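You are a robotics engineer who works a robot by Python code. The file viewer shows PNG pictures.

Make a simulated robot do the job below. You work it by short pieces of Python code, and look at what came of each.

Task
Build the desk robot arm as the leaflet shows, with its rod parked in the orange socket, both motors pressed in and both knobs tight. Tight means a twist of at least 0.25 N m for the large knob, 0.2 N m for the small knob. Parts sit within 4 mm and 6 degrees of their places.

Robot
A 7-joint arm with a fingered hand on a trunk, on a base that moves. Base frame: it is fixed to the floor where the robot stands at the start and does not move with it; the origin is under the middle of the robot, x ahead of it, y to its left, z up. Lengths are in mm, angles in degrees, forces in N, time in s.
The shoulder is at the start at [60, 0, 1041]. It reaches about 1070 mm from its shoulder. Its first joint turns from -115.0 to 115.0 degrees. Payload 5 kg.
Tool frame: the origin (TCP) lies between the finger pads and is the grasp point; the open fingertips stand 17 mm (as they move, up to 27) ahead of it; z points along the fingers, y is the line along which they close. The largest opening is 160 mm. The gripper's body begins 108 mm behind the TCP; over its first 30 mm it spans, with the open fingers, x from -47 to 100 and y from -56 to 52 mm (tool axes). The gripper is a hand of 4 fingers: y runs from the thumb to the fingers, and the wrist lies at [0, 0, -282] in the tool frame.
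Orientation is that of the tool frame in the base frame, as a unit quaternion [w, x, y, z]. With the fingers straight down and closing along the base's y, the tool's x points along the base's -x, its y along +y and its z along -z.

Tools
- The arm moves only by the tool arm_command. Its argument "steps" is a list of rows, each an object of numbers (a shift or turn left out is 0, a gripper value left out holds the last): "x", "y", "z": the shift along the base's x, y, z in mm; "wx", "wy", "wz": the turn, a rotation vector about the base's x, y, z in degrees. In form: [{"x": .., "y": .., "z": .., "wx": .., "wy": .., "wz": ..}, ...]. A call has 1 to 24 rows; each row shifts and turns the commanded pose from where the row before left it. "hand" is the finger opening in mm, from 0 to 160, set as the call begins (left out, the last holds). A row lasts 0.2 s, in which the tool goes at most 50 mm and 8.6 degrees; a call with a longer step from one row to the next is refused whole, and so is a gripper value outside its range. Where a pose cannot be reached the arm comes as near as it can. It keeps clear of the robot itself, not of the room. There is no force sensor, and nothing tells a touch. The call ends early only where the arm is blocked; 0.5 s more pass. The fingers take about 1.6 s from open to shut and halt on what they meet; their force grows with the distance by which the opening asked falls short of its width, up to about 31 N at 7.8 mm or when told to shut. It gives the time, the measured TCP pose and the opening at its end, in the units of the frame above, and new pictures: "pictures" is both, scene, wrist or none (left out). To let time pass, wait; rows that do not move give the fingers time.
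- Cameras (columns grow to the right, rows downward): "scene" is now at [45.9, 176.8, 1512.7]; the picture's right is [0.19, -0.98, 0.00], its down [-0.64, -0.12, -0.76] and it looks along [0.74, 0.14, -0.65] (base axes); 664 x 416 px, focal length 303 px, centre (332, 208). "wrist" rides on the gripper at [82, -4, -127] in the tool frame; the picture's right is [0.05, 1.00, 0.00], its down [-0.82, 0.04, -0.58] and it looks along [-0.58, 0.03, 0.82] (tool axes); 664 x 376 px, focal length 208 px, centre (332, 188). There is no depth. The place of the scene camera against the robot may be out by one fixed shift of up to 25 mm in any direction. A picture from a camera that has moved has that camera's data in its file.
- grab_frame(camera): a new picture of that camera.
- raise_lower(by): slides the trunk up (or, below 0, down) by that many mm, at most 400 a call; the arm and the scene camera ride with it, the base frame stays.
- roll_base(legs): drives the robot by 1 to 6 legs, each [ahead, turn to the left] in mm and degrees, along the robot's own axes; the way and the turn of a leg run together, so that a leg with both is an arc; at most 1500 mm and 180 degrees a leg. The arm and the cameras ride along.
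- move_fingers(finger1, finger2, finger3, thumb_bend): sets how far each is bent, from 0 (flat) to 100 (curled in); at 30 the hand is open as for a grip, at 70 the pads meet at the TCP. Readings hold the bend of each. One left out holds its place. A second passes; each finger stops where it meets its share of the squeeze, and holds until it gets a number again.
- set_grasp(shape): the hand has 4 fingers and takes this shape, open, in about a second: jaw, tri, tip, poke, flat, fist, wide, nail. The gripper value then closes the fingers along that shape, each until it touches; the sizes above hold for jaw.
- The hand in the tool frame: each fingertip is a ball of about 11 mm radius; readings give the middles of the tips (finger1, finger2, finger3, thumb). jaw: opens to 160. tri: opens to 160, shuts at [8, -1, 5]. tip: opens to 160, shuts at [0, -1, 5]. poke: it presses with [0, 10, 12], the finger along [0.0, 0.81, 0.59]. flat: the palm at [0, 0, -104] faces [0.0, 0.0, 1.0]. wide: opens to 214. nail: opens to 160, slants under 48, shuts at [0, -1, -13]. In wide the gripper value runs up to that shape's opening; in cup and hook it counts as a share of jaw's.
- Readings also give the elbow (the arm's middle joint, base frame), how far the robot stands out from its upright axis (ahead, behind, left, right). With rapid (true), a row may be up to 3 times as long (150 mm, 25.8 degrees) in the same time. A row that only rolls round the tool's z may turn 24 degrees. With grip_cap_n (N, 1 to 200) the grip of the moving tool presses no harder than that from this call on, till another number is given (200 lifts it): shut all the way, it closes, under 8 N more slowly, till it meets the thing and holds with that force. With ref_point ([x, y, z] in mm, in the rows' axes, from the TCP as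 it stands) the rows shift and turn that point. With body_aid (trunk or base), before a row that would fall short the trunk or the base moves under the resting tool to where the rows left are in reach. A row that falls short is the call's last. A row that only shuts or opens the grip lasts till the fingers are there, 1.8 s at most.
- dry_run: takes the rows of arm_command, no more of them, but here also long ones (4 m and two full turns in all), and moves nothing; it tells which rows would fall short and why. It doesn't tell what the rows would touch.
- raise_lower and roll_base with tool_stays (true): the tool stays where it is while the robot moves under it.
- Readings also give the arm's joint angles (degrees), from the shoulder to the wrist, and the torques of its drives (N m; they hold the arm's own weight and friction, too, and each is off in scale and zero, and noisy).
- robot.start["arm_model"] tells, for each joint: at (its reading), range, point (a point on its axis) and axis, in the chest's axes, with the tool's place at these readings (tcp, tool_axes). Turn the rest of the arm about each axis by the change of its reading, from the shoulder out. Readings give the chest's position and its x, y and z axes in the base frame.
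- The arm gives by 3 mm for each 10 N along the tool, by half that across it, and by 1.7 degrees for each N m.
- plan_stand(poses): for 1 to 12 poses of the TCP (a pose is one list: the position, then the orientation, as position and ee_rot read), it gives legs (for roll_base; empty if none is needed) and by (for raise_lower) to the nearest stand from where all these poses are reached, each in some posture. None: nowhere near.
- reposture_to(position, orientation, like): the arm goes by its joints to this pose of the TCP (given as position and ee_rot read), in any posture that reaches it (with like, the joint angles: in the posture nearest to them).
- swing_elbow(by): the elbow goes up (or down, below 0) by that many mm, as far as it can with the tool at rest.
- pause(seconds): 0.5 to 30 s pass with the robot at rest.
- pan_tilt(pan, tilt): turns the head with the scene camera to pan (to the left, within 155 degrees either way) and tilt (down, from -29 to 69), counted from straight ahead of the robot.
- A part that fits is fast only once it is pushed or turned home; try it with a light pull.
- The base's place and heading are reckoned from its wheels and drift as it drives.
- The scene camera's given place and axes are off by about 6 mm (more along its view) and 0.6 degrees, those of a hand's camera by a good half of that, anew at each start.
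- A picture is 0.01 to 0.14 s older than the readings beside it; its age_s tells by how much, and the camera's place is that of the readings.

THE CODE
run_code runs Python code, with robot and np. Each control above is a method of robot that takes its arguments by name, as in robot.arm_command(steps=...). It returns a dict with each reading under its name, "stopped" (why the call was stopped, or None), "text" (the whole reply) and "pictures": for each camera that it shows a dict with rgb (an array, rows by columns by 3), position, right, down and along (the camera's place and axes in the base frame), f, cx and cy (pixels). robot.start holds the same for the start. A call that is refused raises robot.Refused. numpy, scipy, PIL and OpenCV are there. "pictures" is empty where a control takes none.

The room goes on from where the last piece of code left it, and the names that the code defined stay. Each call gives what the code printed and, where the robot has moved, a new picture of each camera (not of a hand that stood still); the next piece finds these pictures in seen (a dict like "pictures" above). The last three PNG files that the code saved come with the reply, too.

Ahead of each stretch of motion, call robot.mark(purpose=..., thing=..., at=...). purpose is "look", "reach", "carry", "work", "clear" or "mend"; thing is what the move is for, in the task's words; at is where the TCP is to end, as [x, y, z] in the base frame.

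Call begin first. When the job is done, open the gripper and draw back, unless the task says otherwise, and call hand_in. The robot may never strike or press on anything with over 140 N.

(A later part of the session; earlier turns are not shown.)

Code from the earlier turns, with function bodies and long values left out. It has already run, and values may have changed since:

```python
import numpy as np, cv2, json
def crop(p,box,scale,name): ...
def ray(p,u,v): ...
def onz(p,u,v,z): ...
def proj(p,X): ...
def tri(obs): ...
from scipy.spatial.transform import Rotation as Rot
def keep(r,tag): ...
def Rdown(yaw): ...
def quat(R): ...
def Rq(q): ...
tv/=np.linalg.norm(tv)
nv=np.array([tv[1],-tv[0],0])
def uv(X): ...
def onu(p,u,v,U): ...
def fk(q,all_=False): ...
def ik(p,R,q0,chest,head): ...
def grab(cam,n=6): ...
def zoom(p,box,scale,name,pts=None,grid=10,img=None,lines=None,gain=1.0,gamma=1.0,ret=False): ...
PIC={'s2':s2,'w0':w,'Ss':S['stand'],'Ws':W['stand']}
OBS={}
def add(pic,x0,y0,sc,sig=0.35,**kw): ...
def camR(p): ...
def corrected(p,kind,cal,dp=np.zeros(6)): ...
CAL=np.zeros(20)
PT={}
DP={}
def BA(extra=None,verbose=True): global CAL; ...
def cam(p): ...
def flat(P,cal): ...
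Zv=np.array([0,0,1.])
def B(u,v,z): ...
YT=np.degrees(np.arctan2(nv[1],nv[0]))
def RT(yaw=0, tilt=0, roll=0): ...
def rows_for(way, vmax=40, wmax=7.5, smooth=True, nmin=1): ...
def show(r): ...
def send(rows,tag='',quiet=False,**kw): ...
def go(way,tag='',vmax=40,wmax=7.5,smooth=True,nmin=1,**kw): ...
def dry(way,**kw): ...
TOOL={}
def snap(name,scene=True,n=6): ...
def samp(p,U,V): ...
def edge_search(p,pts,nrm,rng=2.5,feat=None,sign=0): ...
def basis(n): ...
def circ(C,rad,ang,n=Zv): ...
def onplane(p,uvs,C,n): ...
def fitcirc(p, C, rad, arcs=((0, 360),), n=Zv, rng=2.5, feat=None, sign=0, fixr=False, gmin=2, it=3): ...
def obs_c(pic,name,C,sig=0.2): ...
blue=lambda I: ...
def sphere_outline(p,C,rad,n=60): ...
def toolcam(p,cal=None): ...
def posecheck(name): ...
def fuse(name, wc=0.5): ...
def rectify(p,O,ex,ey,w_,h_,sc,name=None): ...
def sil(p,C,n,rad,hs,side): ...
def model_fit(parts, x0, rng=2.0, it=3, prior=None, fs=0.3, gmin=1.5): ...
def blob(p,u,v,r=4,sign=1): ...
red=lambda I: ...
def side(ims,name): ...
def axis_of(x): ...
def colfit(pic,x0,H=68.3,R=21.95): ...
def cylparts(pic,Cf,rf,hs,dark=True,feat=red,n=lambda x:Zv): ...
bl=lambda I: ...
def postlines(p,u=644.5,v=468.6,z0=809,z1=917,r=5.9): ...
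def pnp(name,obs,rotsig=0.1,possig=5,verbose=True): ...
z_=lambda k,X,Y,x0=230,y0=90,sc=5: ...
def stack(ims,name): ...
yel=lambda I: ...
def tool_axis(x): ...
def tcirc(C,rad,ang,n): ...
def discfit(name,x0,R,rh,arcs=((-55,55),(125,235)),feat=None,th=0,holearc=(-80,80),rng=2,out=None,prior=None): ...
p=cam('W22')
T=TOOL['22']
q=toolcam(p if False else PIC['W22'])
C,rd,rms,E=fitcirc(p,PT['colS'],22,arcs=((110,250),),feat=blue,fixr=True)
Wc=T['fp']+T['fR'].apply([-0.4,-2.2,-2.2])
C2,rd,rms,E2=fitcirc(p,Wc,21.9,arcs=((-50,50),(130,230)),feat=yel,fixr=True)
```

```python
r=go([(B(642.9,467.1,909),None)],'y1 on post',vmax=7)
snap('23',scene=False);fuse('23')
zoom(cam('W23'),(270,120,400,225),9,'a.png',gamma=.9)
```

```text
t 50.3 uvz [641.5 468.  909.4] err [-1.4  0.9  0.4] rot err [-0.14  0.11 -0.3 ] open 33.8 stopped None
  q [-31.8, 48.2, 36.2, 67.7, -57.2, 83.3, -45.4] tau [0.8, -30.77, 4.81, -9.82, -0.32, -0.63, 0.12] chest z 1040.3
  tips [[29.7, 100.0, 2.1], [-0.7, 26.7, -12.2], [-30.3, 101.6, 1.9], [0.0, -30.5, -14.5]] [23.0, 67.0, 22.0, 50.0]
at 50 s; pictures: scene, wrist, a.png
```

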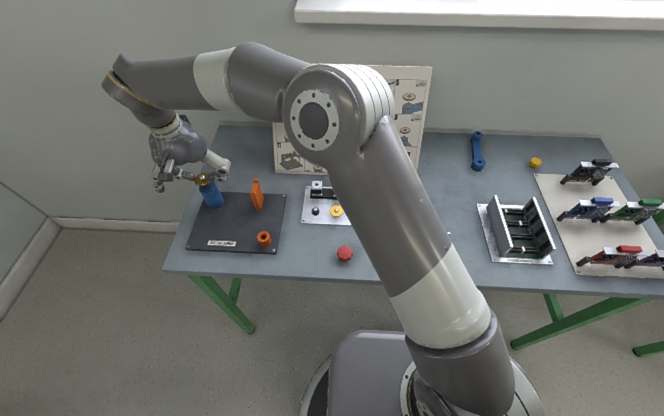

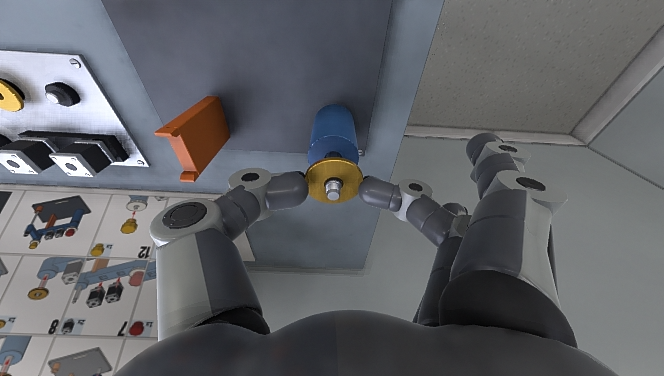

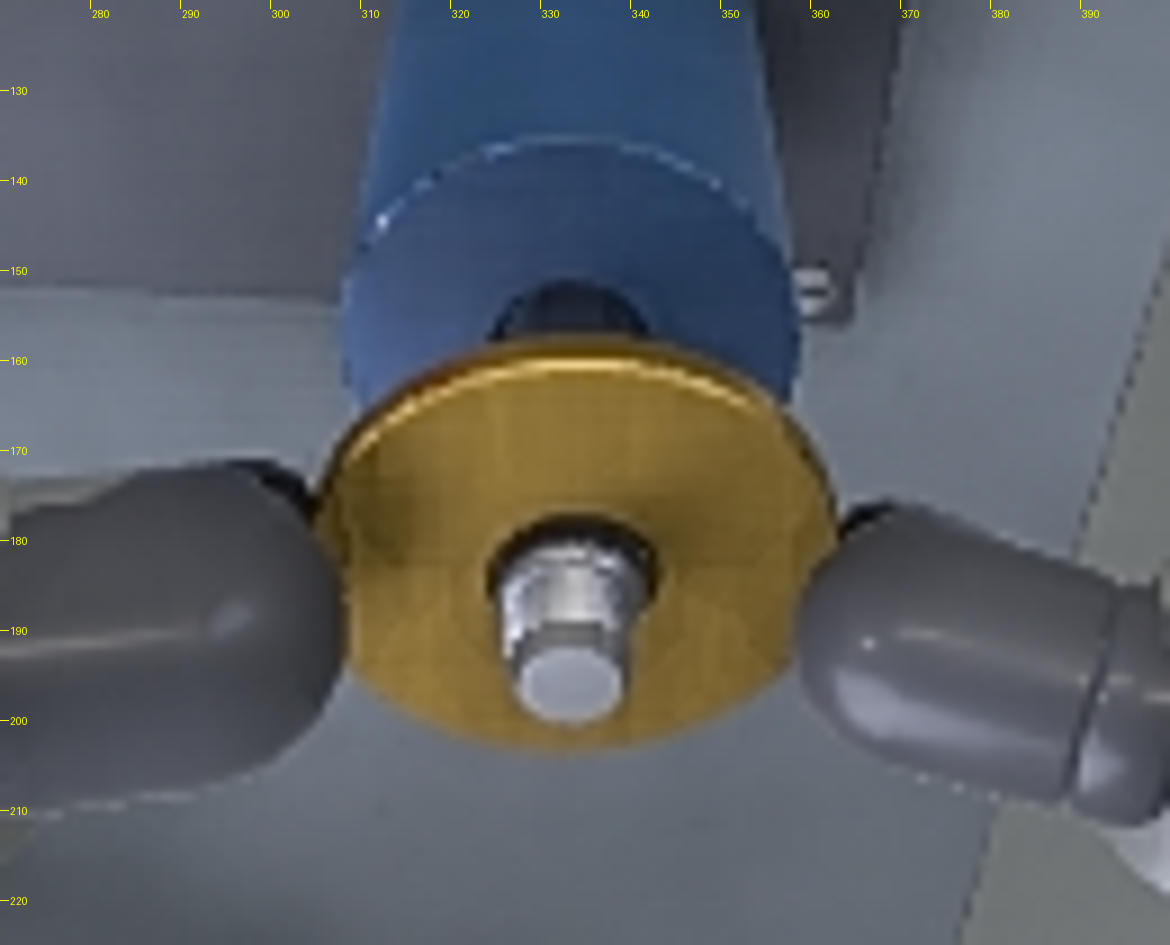

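```python
r=go([(B(642.9,467.1,881),None)],'y1 down',vmax=9)
robot.mark(purpose='clear',thing='large brass washer',at=list(B(640,467,950)))
r=send([dict(x=0)]*2,'release y1',hand=50,grip_cap_n=200)
snap('24',scene=False);fuse('24')
r=go([(B(642.9,467.1,925),None),(B(632,450,965),RT(2,3))],'clear y1',vmax=35)
snap('25');fuse('25')
stack([zoom(cam('W24'),(250,130,420,250),5,'',gamma=.9,ret=True),zoom(cam('W25'),(280,80,450,200),5,'',gamma=.9,ret=True)],'a.png')
```

```text
t 51.7 uvz [641.4 467.1 881.5] err [-1.5  0.   0.5] rot err [-0.14  0.11 -0.3 ] open 33.5 stopped None
  q [-31.8, 49.6, 35.8, 69.4, -57.0, 79.7, -43.0] tau [-0.07, -30.34, 5.65, -9.82, -0.02, -0.61, 0.1] chest z 1040.4
  tips [[29.7, 100.0, 2.1], [-0.7, 26.7, -12.2], [-30.3, 101.6, 1.9], [0.0, -30.5, -14.5]] [23.0, 67.0, 22.0, 50.0]
t 53.4 uvz [641.4 467.3 881.5] err [-1.5  0.2  0.5] rot err [-0.14  0.11 -0.3 ] open 49.8 stopped None
  q [-31.8, 49.7, 35.8, 69.3, -57.0, 79.7, -43.0] tau [-0.12, -30.07, 5.02, -9.69, -0.14, -0.22, 0.08] chest z 1040.4
  tips [[30.4, 124.1, -13.5], [-0.6, 34.8, -10.3], [-29.8, 122.4, -11.6], [-0.5, -38.3, -11.5]] [2.0, 61.0, 3.0, 45.0]
t 54.7 uvz [630.8 451.1 966.1] err [-1.2  1.1  1.1] rot err [ 0.11  0.08 -0.32] open 49.8 stopped None
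  q [-30.0, 43.5, 37.0, 66.9, -54.5, 90.2, -53.6] tau [-0.46, -28.39, 4.93, -10.2, -0.09, -0.19, 0.0] chest z 1040.3
  tips [[30.9, 124.1, -15.3], [-0.6, 34.8, -10.3], [-29.8, 122.4, -11.6], [-0.5, -38.3, -11.5]] [2.0, 61.0, 3.0, 45.0]
at 55 s; pictures: scene, wrist, a.png
```

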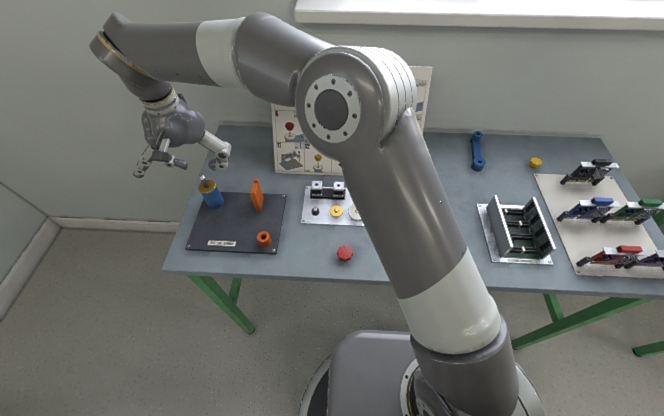

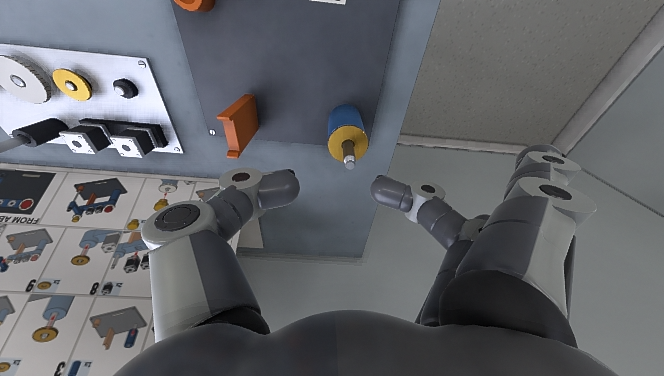

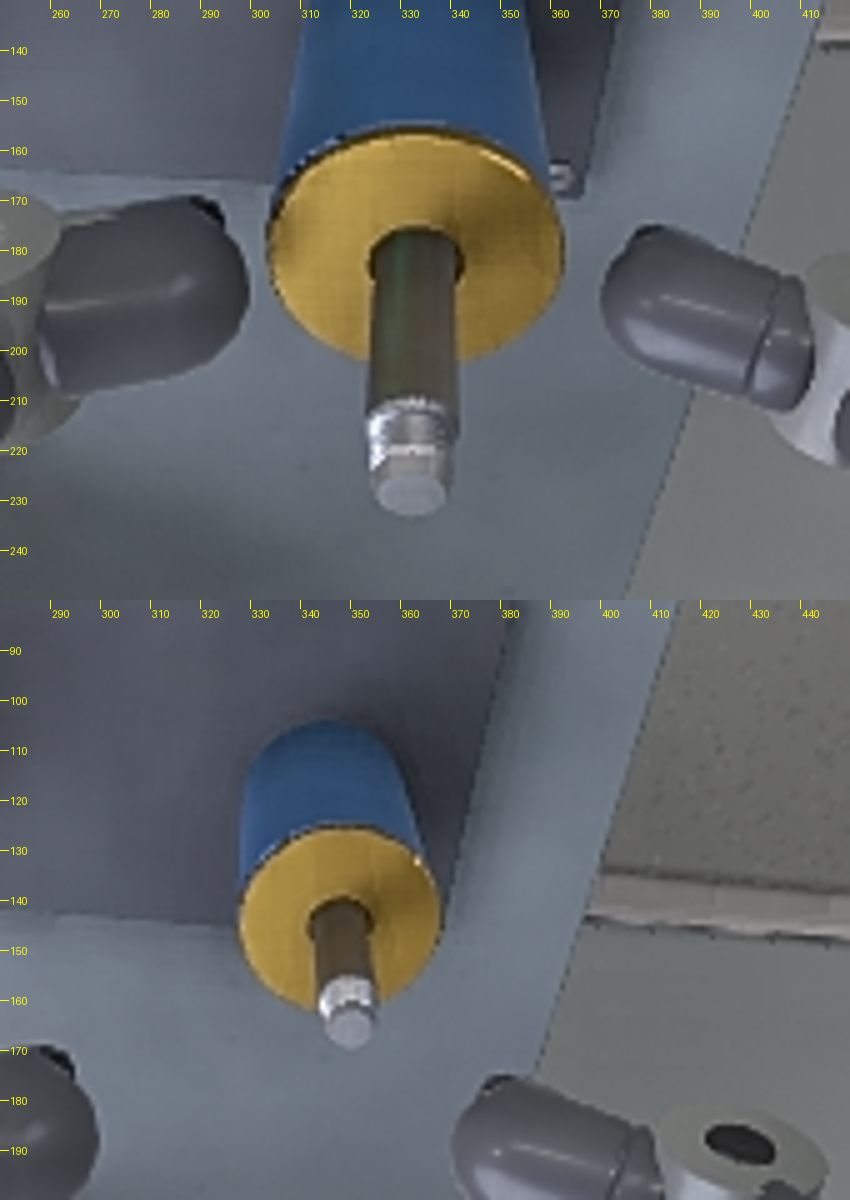

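```python
add('W24',250,130,5,sig=.4,tip=(411,493));add('W25',280,80,5,sig=.4,tip=(350,1027-600))
OBS[('W6','tip')]=(385.3,135.2,.5);OBS[('W9','tip')]=(335.3,251.3,.5);add('W15',260,50,7,sig=.3,tip=(514,796),bBL=(764,497))
robot.mark(purpose='reach',thing='upper arm (long blue link)',at=list(B(619.8,-113.4,821)))
r=robot.set_grasp(shape='jaw');keep(r,'jaw')
way=[(B(590,250,985),RT(8,0)),(B(585,20,975),RT(15,0)),(B(615,-112,890),RT(18.5,0))]
r=go(way,'over upper arm',hand=56)
snap('26');fuse('26');posecheck('26')
p=cam('W26');zoom(p,(230,10,450,250),5,'a.png',gamma=.8,pts=proj(p,[PT[k] for k in ('uh','sq1','sq2','pin')]))
```

```text
t 59.3 uvz [ 615.2 -108.1  890.6] err [0.2 3.9 0.6] rot err [0.17 0.19 0.01] open 56.2 stopped None
  q [35.6, 12.8, 31.8, 122.1, -23.6, 55.3, -121.9] tau [-0.03, -15.88, 0.39, -9.03, -0.07, -0.07, 0.02] chest z 1040.3
  tips [[29.9, 38.0, 6.2], [-0.2, 39.7, 5.2], [-30.1, 37.9, 6.2], [-0.3, -41.3, 3.5]] [56.0, 56.0, 56.0, 56.0]
cam-derived [ 614.9 -110.4  890.6] reading [ 615.2 -108.1  890.6] cmd [ 615. -112.  890.] | rot vs cmd: cam [0.16 0.13 0.06] reading [0.17 0.19 0.01]
at 59 s; pictures: scene, wrist, a.png
```

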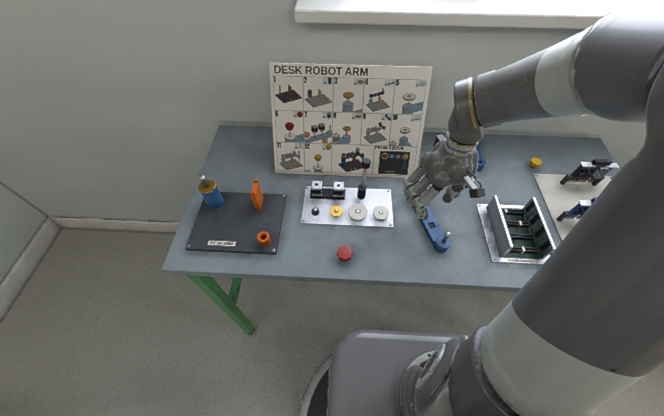

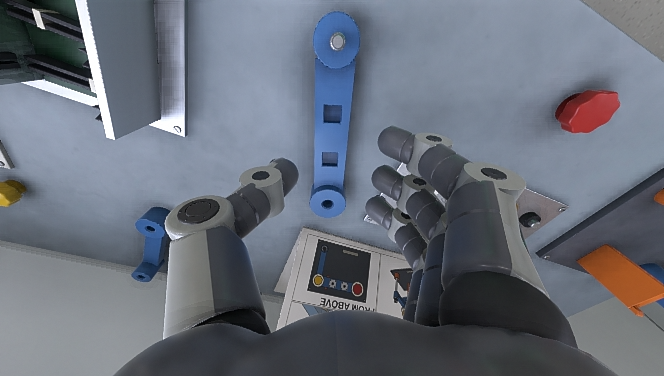

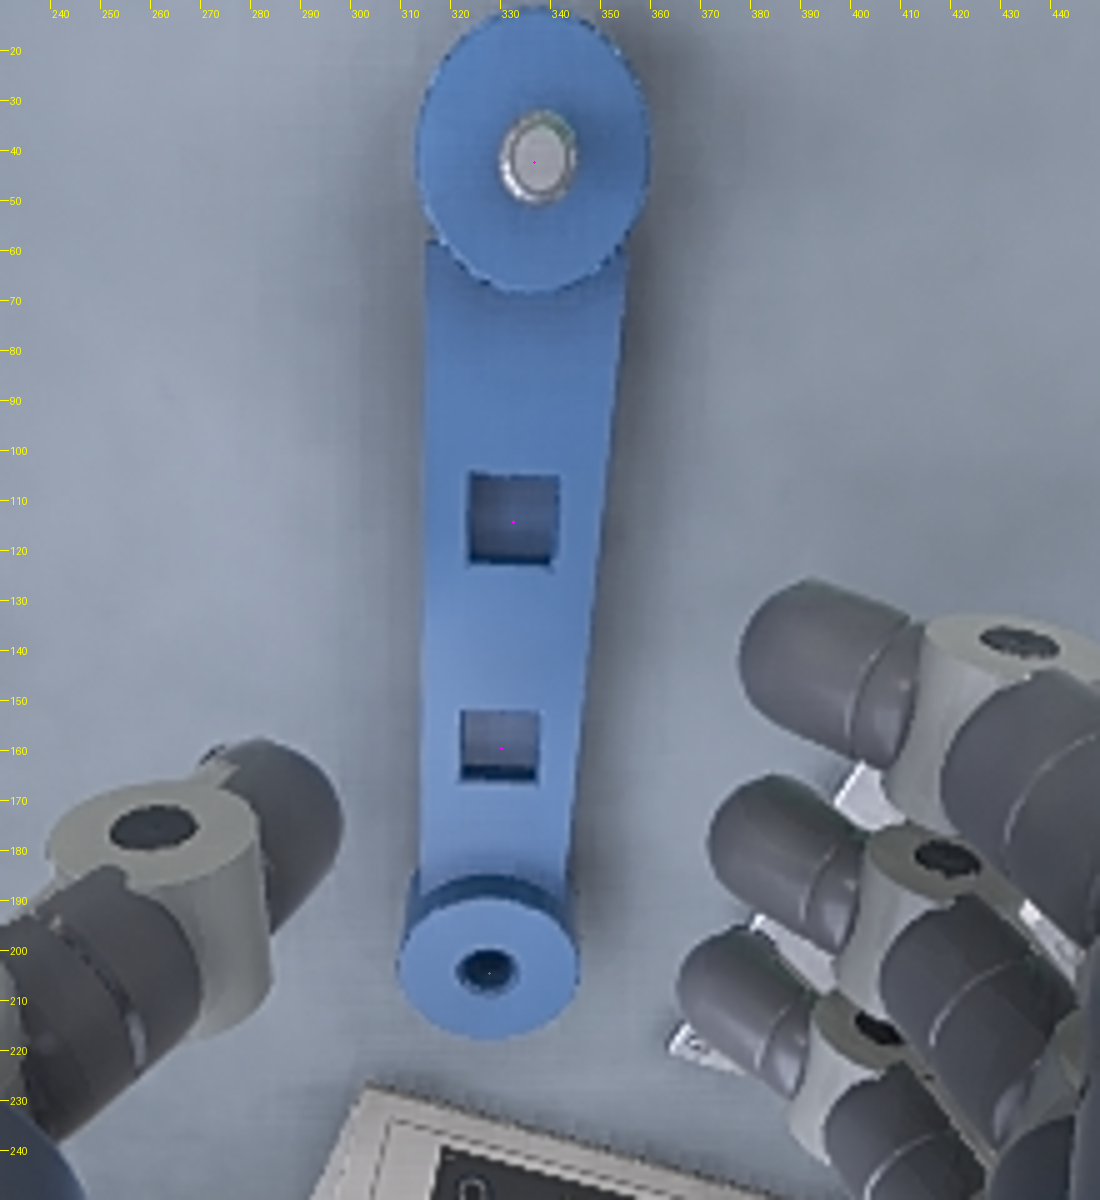

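```python
p=cam('W26')
C,rd,rms,E=fitcirc(p,PT['uh'],22,feat=blue);obs_c('W26','uh',C,.25);print('uh',uv(C),rd,rms)
add('W26',230,10,5,sig=.3,pin=(541,157),lBR=(367,1082),tBR=(697,1046))
u_,v_=blob(p,177.3,129.6,4);OBS[('W26','cBL')]=(u_,v_,.5);print(u_,v_,proj(p,PT['cBL']))
C,rd,rms,E=fitcirc(p,PT['fn'],17.8,feat=blue);obs_c('W26','fn',C,.35);print('fn',uv(C),rd,rms)
OBS[('W10','pin')]=(60+131/4,70+906/4,.6)
BA(flat,verbose=False);print(np.round(CAL,2),DP['W26'])
for k in ('uh','pin','tip','fn','ff','sq1','sq2','red'): print(k,uv(PT[k]))
def UA(x):
    H=B(x[0],x[1],0);a=np.radians(x[2]);e=-(nv*np.cos(a)+tv*np.sin(a));return H,e,np.cross(Zv,e)  # e: hole -> pin
# x: u,v,ang,L,z1,R1,z2,R2,hw,zt,zb,s1,s2,hs
def line3(a,b,n=30): return np.linspace(a,b,n)
def ua_parts(pic,hub1=True,hub2=True,sq=(11,12),sides=(1,-1),bottom=(),rngs=(25,138)):
    p=cam(pic);P=[]
    if hub1: P.append((p,lambda x:circ(UA(x)[0]+Zv*x[4],x[5],np.arange(0,360,4.)),{}))
    if hub2: P.append((p,lambda x:circ(UA(x)[0]+UA(x)[1]*x[3]+Zv*x[6],x[7],np.arange(0,360,4.)),{}))
    for sd in sides: P.append((p,lambda x,sd=sd:UA(x)[0]+Zv*x[9]+UA(x)[2]*sd*x[8]+np.outer(np.linspace(*rngs,50),UA(x)[1]),{}))
    for sd in bottom: P.append((p,lambda x,sd=sd:UA(x)[0]+Zv*x[10]+UA(x)[2]*sd*x[8]+np.outer(np.linspace(*rngs,50),UA(x)[1]),{}))
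    for k in sq:
        for d1,d2 in (((1,-.7),(1,.7)),((-1,-.7),(-1,.7)),((-.7,1),(.7,1)),((-.7,-1),(.7,-1))):
            P.append((p,lambda x,k=k,d1=d1,d2=d2:line3(*[UA(x)[0]+Zv*x[9]+UA(x)[1]*(x[k]+d[0]*x[13])+UA(x)[2]*d[1]*x[13] for d in (d1,d2)],10),{}))
    return P
x0=[*uv(PT['uh'])[:2],18.5,160,826.8,22,828,20,18,817,802,55,103,8]
parts=ua_parts('W26')+ua_parts('Ws',bottom=(1,),sides=(1,-1))+ua_parts('W5',hub2=False,sides=(),sq=(11,12))+ua_parts('W4',hub2=False,sq=(),rngs=(25,45))+ua_parts('W10',hub1=False,sq=(),sides=())
x,rms,E=model_fit(parts,x0,rng=2,prior=lambda y:(np.array(y)-x0)*0.01);print(np.round(x,2),rms);XUA=x
def draw_parts(parts,x,p): return [proj(pp,fn(x)) for pp,fn,_ in parts if np.allclose(pp['position'],p['position'])]
ims=[]
for pic,box,sc in (('W26',(300,5,370,225),4),('Ws',(385,5,445,175),5),('W5',(0,20,140,160),5)):
    p=cam(pic);ims.append(zoom(p,box,sc,'',lines=draw_parts(parts,x,p),ret=True,gamma=.8))
side(ims,'a.png')
```

```text
uh [687.7 -90.9 826.8] 21.721096771838468 0.17703226044083986
178.7220125972961 129.5839121391052 [[177.71946653 129.43252232]]
fn [ 815.5 -295.1  824.8] 17.669916568973388 0.2029232020750109
[-5.51  0.93  6.65 -0.02 -0.15  0.38 -2.94 -0.97 -3.84  0.04 -0.26 -0.04
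 -1.9  -1.06 -0.06 -2.61  7.57 12.41  0.    0.  ] [ 0.05634387  0.01474541  0.13145961  0.01308846 -0.00203299  0.01998197]
uh [687.9 -90.6 827.6]
pin [ 535.7 -140.9  870.2]
tip [642.3 464.9 925.7]
fn [ 815.1 -294.7  825.9]
ff [ 930.2 -313.1  832.5]
sq1 [ 635.2 -107.7  817.9]
sq2 [ 589.5 -122.9  817.9]
red [498.2 102.9 823.4]
[687.96 -90.32  18.41 160.14 827.47  21.8  827.59  17.78  16.99 817.43
 801.87  55.14 103.17   8.55] 0.3500228460620079
at 59 s; pictures: a.png
```

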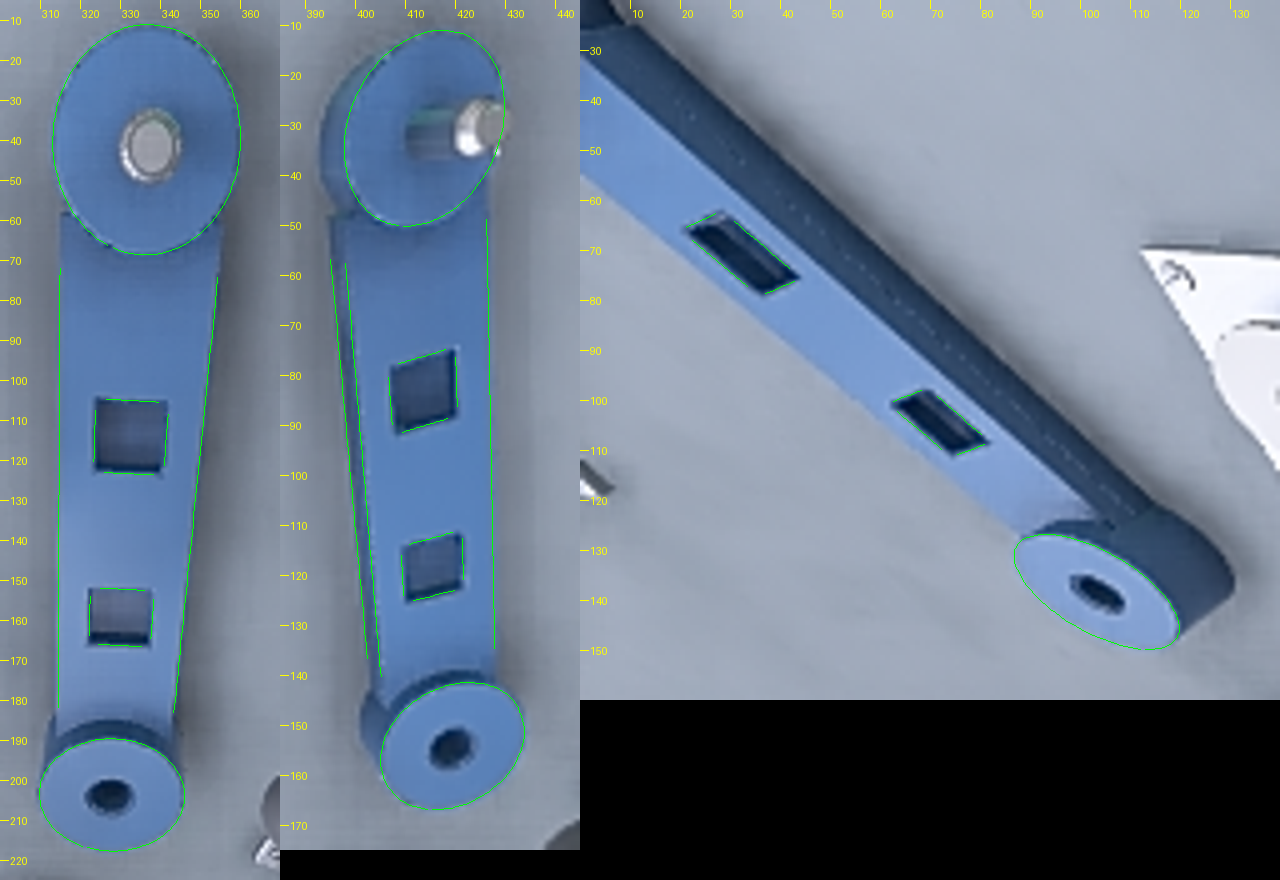

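```python
r=go([(B(619.3,-113.6,850),RT(18.4,0)),(B(619.4,-113.6,820.3),RT(18.4,0))],'at upper arm',vmax=18)
snap('27',scene=False);fuse('27');posecheck('27')
def ua_pose(name,x0,parts_kw={},rng=2,tilt=True):
    # pose of the upper arm: hole-hub top centre (u,v,z), angle, pitch, roll
    p=cam('W'+name);g=XUA
    def fr(x):
        R=Rot.from_euler('z',YT+x[3]+180,degrees=True)*Rot.from_euler('yx',[x[4],x[5]],degrees=True);return B(*x[:3]),R.as_matrix()
    def W_(x,L): O,M=fr(x);return O+L@M.T
    def c_(cx,r,z,a0=0,a1=360): t=np.radians(np.arange(a0,a1,4.));return np.c_[cx+r*np.cos(t),r*np.sin(t),np.full(len(t),z)]
    zt=g[9]-g[4];L=[c_(0,g[5],0,*parts_kw.get('a1',(0,360))),c_(g[3],g[7],0,*parts_kw.get('a2',(0,360)))]
    for sd in (1,-1):
        for a,b in parts_kw.get('sides',((25,138),)): L.append(line3([a,sd*g[8],zt],[b,sd*g[8],zt],int((b-a)/2)))
    for k in (11,12):
        for d1,d2 in (((1,-.7),(1,.7)),((-1,-.7),(-1,.7)),((-.7,1),(.7,1)),((-.7,-1),(.7,-1))): L.append(line3(*[[g[k]+d[0]*g[13],d[1]*g[13],zt] for d in (d1,d2)],10))
    parts=[(p,lambda x,l=l:W_(x,l),{}) for l in L]
    x,rms,E=model_fit(parts,x0,rng=rng);T=TOOL[name];O,M=fr(x)
    print(name,'hole top',np.round(x[:3],1),'ang,pitch,roll',np.round(x[3:],2),'pin hub',uv(W_(x,np.array([[g[3],0,0]]))[0]),'rms',round(rms,2),'| hole in tool',np.round(T['fR'].inv().apply(O-T['fp']),1))
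    return x,draw_parts(parts,x,p)
x27,L=ua_pose('27',[XUA[0],XUA[1],XUA[4],XUA[2],0,0])
zoom(cam('W27'),(240,0,440,290),4,'a.png',lines=L,gamma=.8)
```

```text
t 60.6 uvz [ 618.8 -112.6  819.8] err [-0.6  1.  -0.5] rot err [0.06 0.15 0.11] open 56.2 stopped None
  q [32.0, 21.5, 28.4, 124.1, -27.8, 44.2, -112.6] tau [0.0, -18.64, 1.61, -7.09, -0.01, -0.06, 0.16] chest z 1040.3
  tips [[29.9, 38.0, 6.2], [-0.2, 39.7, 5.2], [-30.1, 37.9, 6.2], [-0.3, -41.3, 3.5]] [56.0, 56.0, 56.0, 56.0]
cam-derived [ 619.3 -113.2  820.3] reading [ 618.8 -112.6  819.8] cmd [ 619.4 -113.6  820.3] | rot vs cmd: cam [0.04 0.1  0.14] reading [0.06 0.15 0.11]
27 hole top [687.5 -91.3 827.9] ang,pitch,roll [18.3   0.15 -0.82] pin hub [ 535.5 -141.6  827.5] rms 0.23 | hole in tool [-71.6  -0.9  -7.7]
at 61 s; pictures: scene, wrist, a.png
```

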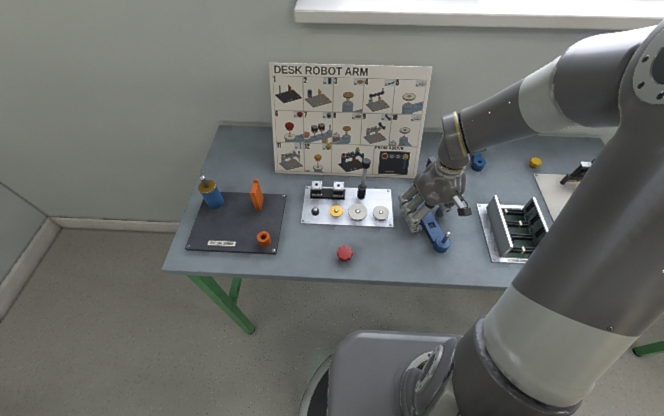

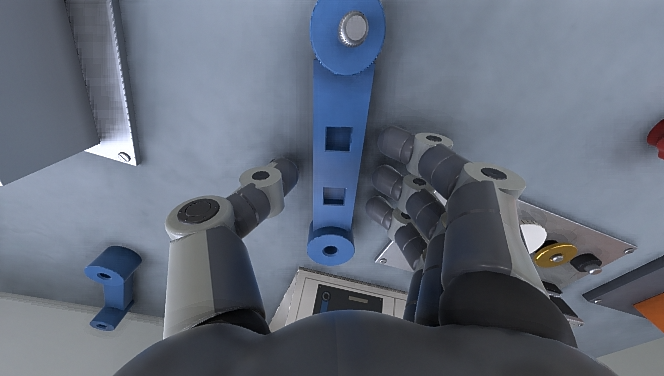

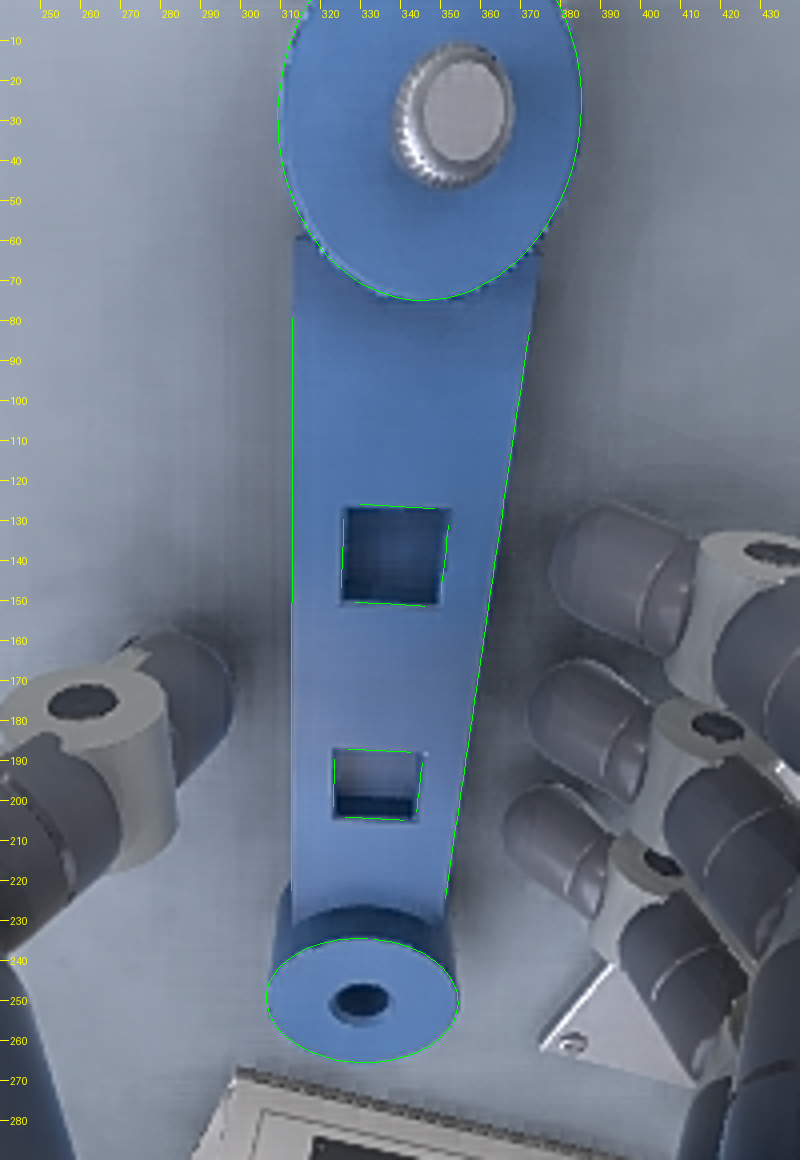

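```python
r=go([(B(619.4,-113.8,818),None)],'touch table',nmin=2)
snap('28',scene=False);fuse('28');posecheck('28')
x28,L=ua_pose('28',x27)
```

```text
t 61.0 uvz [ 619.7 -113.2  818.8] err [0.3 0.6 0.8] rot err [ 0.   -0.    0.07] open 56.2 stopped None
  q [32.0, 21.6, 28.3, 124.1, -27.8, 44.0, -112.6] tau [0.43, -18.21, 1.77, -6.79, 0.05, -0.15, 0.07] chest z 1040.2
  tips [[29.9, 38.0, 6.2], [-0.2, 39.7, 5.2], [-30.1, 37.9, 6.2], [-0.3, -41.3, 3.5]] [56.0, 56.0, 56.0, 56.0]
cam-derived [ 619.7 -113.5  818.4] reading [ 619.7 -113.2  818.8] cmd [ 619.4 -113.8  818. ] | rot vs cmd: cam [0.05 0.01 0.13] reading [ 0.   -0.    0.07]
28 hole top [688.  -90.6 827.1] ang,pitch,roll [18.27  0.05 -0.23] pin hub [ 535.9 -140.8  827. ] rms 0.35 | hole in tool [-72.    0.   -8.7]
at 61 s; pictures: scene, wrist
```

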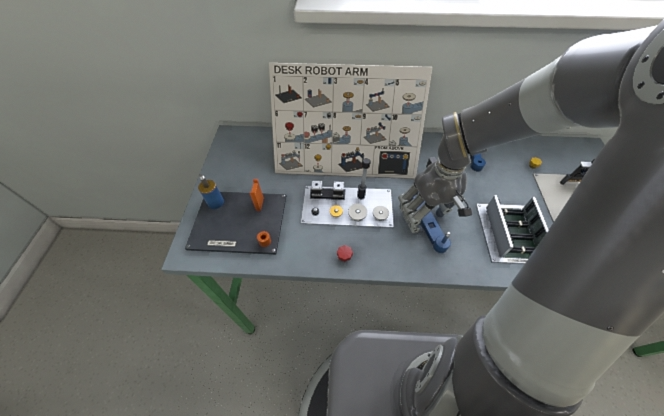

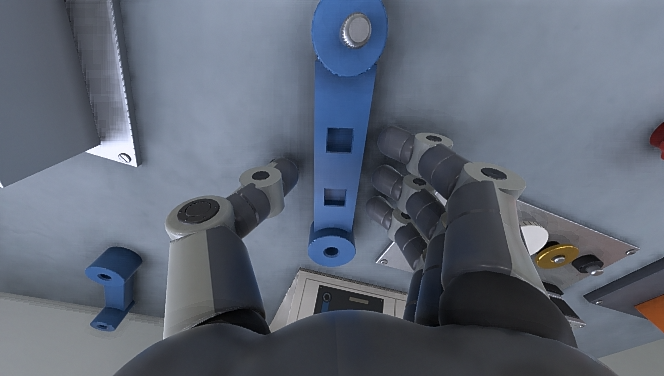

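```python
r=send([dict(x=0)]*5,'grip upper arm',hand=0,grip_cap_n=24)
snap('29',scene=False);fuse('29');x29,L=ua_pose('29',x28,dict(sides=((25,35),(118,138))))
robot.mark(purpose='carry',thing='upper arm',at=list(B(642.5,393,900)))
r=go([(B(619.4,-113.8,850),None)],'lift upper arm',vmax=12)
snap('30',scene=False);fuse('30');x30,L=ua_pose('30',x29+[0,0,31,0,0,0],dict(sides=((25,35),(118,138))))
zoom(cam('W30'),(240,0,440,290),4,'a.png',lines=L,gamma=.8)
```

```text
t 62.7 uvz [ 619.7 -113.5  818.7] err [0.3 0.3 0.7] rot err [ 0.   -0.    0.07] open 29.5 stopped None
  q [32.0, 21.6, 28.3, 124.1, -27.9, 43.9, -112.6] tau [-0.81, -18.23, 1.5, -6.72, 0.04, -0.04, 0.07] chest z 1040.2
  tips [[30.9, 24.6, 6.0], [-0.3, 24.4, 6.3], [-30.2, 24.4, 6.4], [0.1, -26.8, 4.8]] [63.0, 63.0, 63.0, 62.0]
29 hole top [688.5 -92.5 827.3] ang,pitch,roll [1.815e+01 1.000e-02 2.800e-01] pin hub [ 536.3 -142.4  827.3] rms 0.38 | hole in tool [-71.9  -1.9  -9. ]
t 64.1 uvz [ 619.3 -113.4  849.2] err [-0.1  0.4 -0.8] rot err [ 0.   -0.    0.07] open 29.5 stopped None
  q [33.7, 17.8, 30.0, 123.2, -25.9, 48.8, -116.8] tau [-0.7, -16.88, 1.25, -8.59, -0.07, -0.03, 0.08] chest z 1040.2
  tips [[30.9, 24.6, 6.0], [-0.3, 24.4, 6.3], [-30.2, 24.4, 6.4], [0.1, -26.8, 4.8]] [63.0, 63.0, 63.0, 62.0]
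30 hole top [688.2 -92.3 859. ] ang,pitch,roll [18.1   0.31  0.39] pin hub [ 536.  -142.   858.1] rms 0.39 | hole in tool [-72.   -1.7  -8.9]
at 64 s; pictures: scene, wrist, a.png
```

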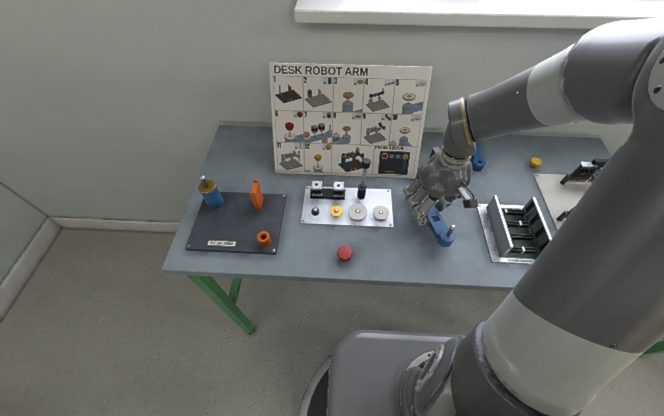

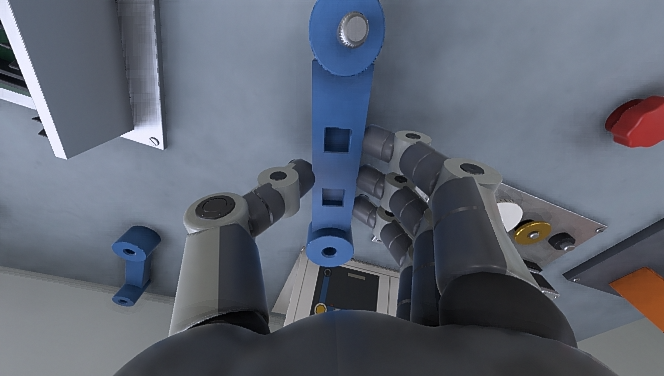

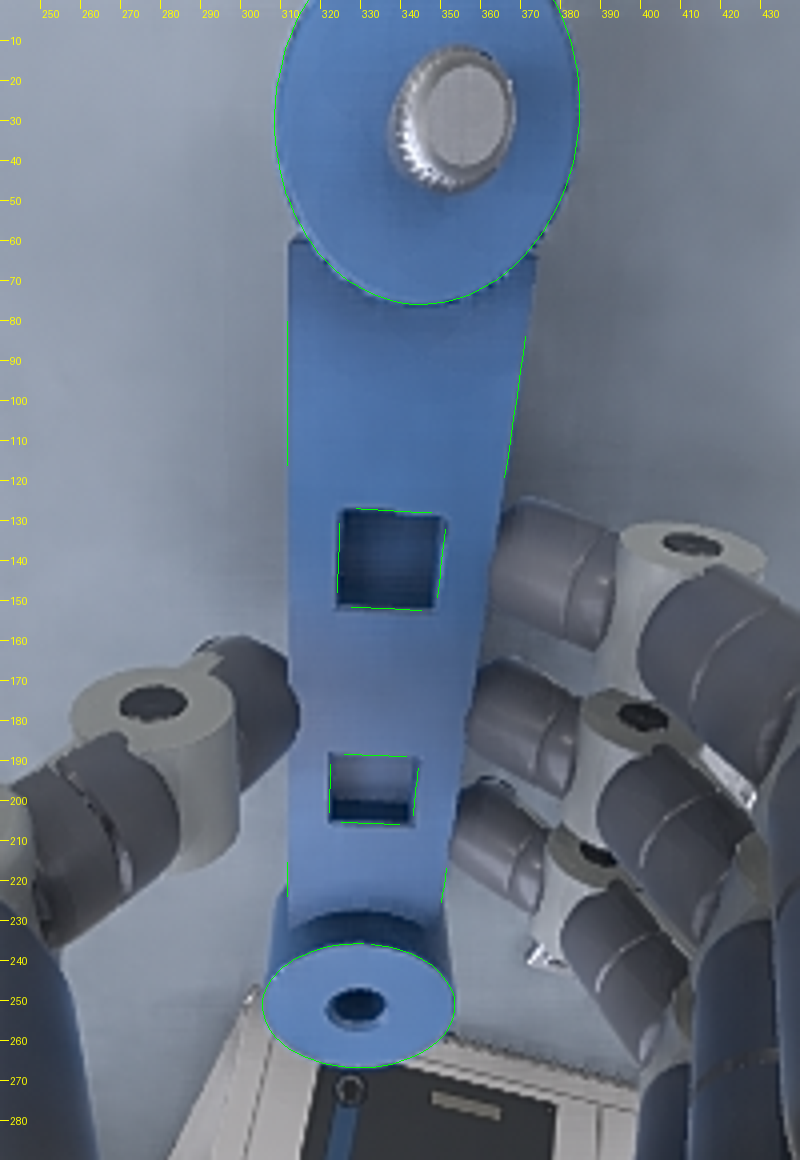

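```python
for k in ('rfF','rfB','rFL','rBL','rFR','rBR','bBL','bBR','bFL','bFR','sock','tip'): print(k,uv(PT[k]))
way=[(B(595,-95,915),RT(24,0)),(B(580,100,950),RT(52,0)),(B(622,320,965),RT(83,0)),(B(640.4,393,953),RT(89.8,0))]
dry(way)
r=go(way,'upper arm over post')
snap('31');fuse('31');posecheck('31')
T=TOOL['31'];h=uv(T['fp']+T['fR'].apply([-72,-1.7,-8.9]))
x31,L=ua_pose('31',[*h,89.5,0.3,0.3],dict(sides=((25,35),(118,138))))
p=cam('W31')
zoom(p,(240,0,440,290),4,'a.png',lines=L+[proj(p,circ(B(642.6,465.2,zz),22,np.arange(0,361,10))) for zz in (882.5,810.5)],gamma=.8,pts=proj(p,[PT[k] for k in ('rFL','rBL','rFR','rBR','bBL','bBR','bFL','bFR')]))
zoom(cam('S31'),(170,130,290,220),10,'b.png',gamma=.8)
```

```text
rfF [624.2 346.3 884.2]
rfB [658.7 345.5 883.9]
rFL [619.4 345.7 891.7]
rBL [663.8 346.1 892.3]
rFR [619.4 334.3 892.1]
rBR [663.5 334.1 893. ]
bBL [675.8 497.6 811.4]
bBR [674.  279.8 811.3]
bFL [505.6 498.5 811.4]
bFR [503.1 281.2 811.4]
sock [526.9 306.2 835.1]
tip [642.3 464.9 925.7]
16 every row is in reach
fingertips at the last pose, as now bent (base frame): [[409.0, 585.0, 947.0], [398.0, 613.0, 947.0], [385.0, 640.0, 947.0], [444.0, 634.0, 949.0]]
t 67.7 uvz [638.8 394.8 953.7] err [-1.6  1.8  0.7] rot err [ 0.   -0.   -0.01] open 29.2 stopped None
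  q [-18.3, 42.5, 45.8, 75.0, -56.2, 89.0, -142.1] tau [0.54, -27.95, 6.25, -9.84, 0.08, -0.1, 0.07] chest z 1039.8
  tips [[30.9, 24.6, 6.0], [-0.3, 24.4, 6.3], [-30.2, 24.4, 6.4], [0.1, -26.8, 4.8]] [63.0, 63.0, 63.0, 62.0]
cam-derived [639.9 393.8 953.5] reading [638.8 394.8 953.7] cmd [640.4 393.  953. ] | rot vs cmd: cam [-0.02  0.06  0.04] reading [ 0.   -0.   -0.01]
31 hole top [641.6 465.9 962.5] ang,pitch,roll [89.51  0.36  0.68] pin hub [640.2 305.7 961.5] rms 0.46 | hole in tool [-72.1  -1.5  -8.9]
at 68 s; pictures: scene, wrist, a.png, b.png
```

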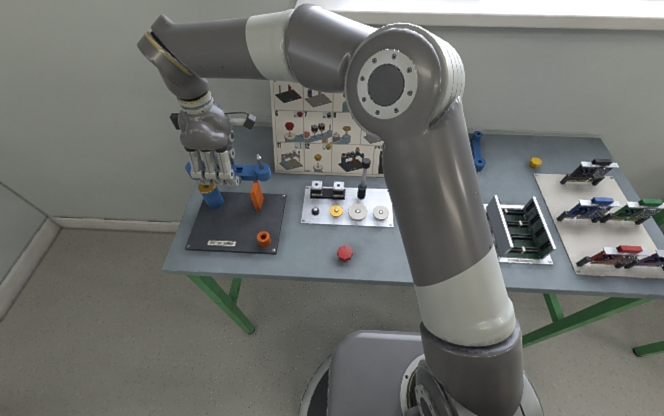

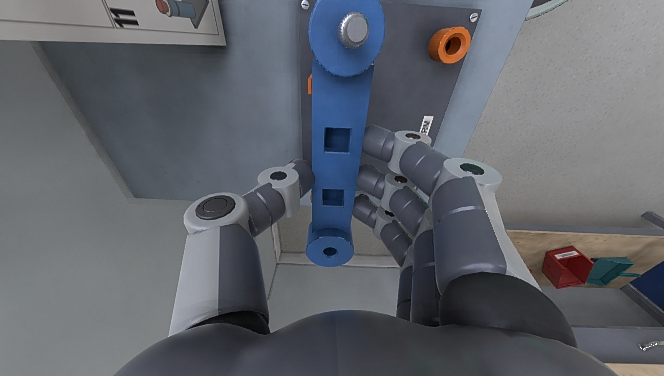

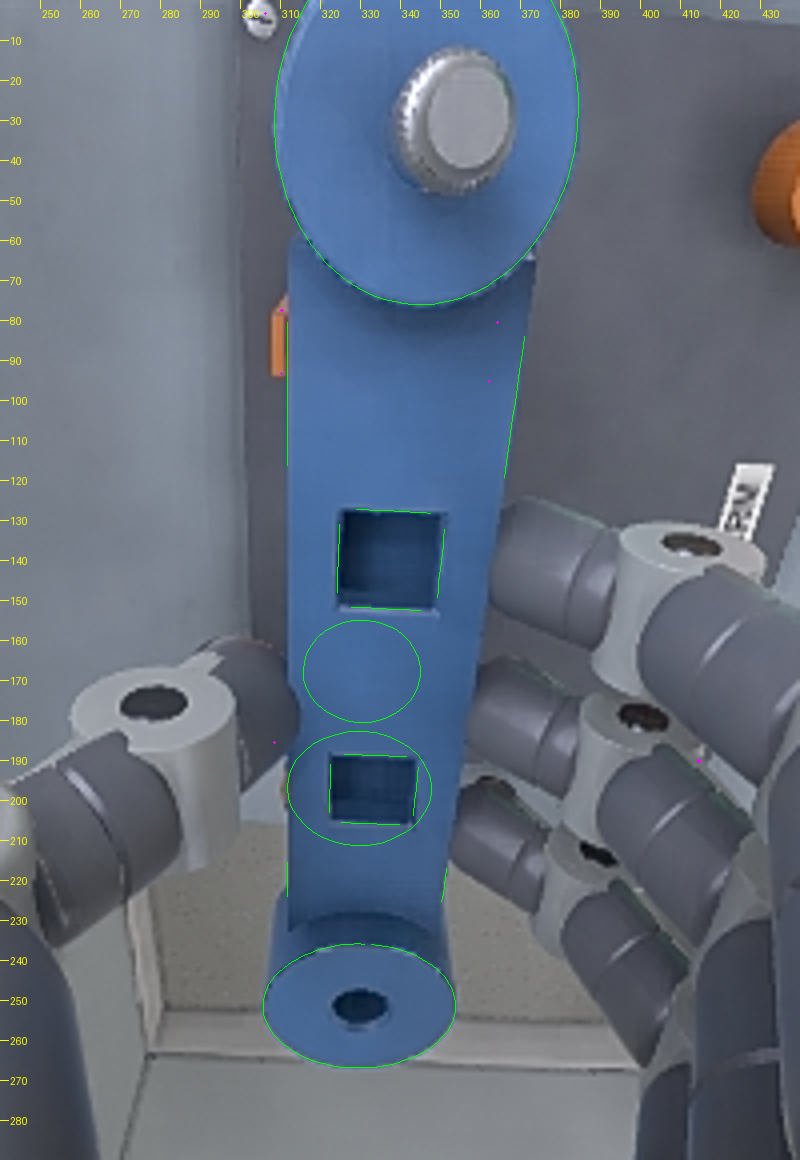

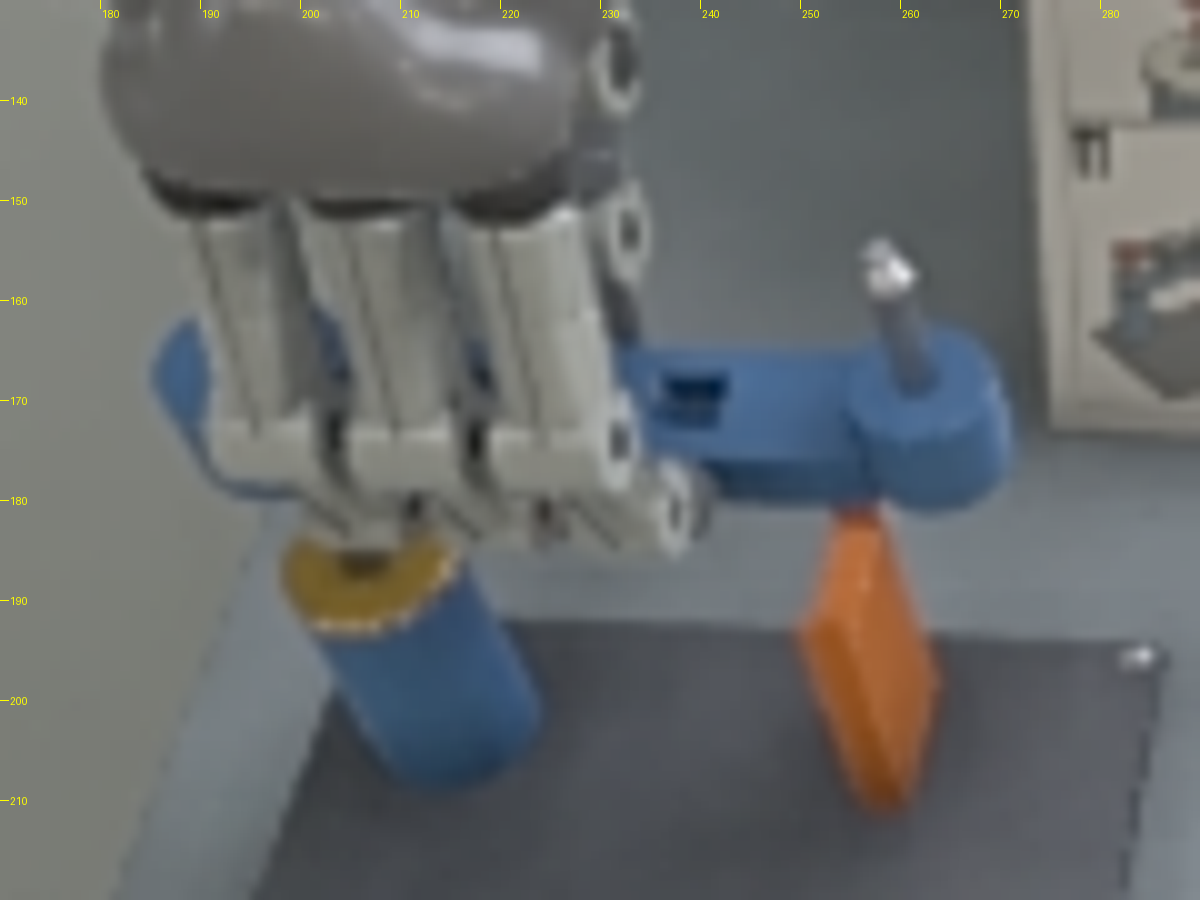

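```python
p=cam('W31')
a=zoom(p,(290,0,330,105),8,'',pts=proj(p,list(PT.values())),ret=True,gamma=.8);b=zoom(p,(420,0,500,105),8,'',pts=proj(p,list(PT.values())),ret=True,gamma=.8);side([a,b],'a.png')
C,rd,rms,E=fitcirc(p,PT['sock'],15,rng=3);print('sock',uv(C),rd,rms)
C2,rd,rms,E=fitcirc(cam('W16'),PT['sock'],15,rng=3);print('sock16',uv(C2),rd,rms)
C2,rd,rms,E=fitcirc(cam('W15'),PT['sock'],15,rng=3);print('sock15',uv(C2),rd,rms)
print(blob(p,305.3,4.5,4),proj(p,PT['bBR']),blob(p,474,17.5,5),proj(p,PT['bFR']))
```

```text
sock [527.2 307.3 835.1] 14.961108725286836 0.19666971039487924
sock16 [526.8 304.8 835.1] 14.974915743810936 0.3697120726337878
sock15 [525.6 303.8 835.1] 14.996784518876964 0.20045648628309262
(np.float64(304.7787985081425), np.float64(4.153542422519866)) [[306.40221264   3.32891157]] (np.float64(474.0306787180702), np.float64(17.54224508924097)) [[476.48867456  15.48701098]]
at 68 s; pictures: a.png
```

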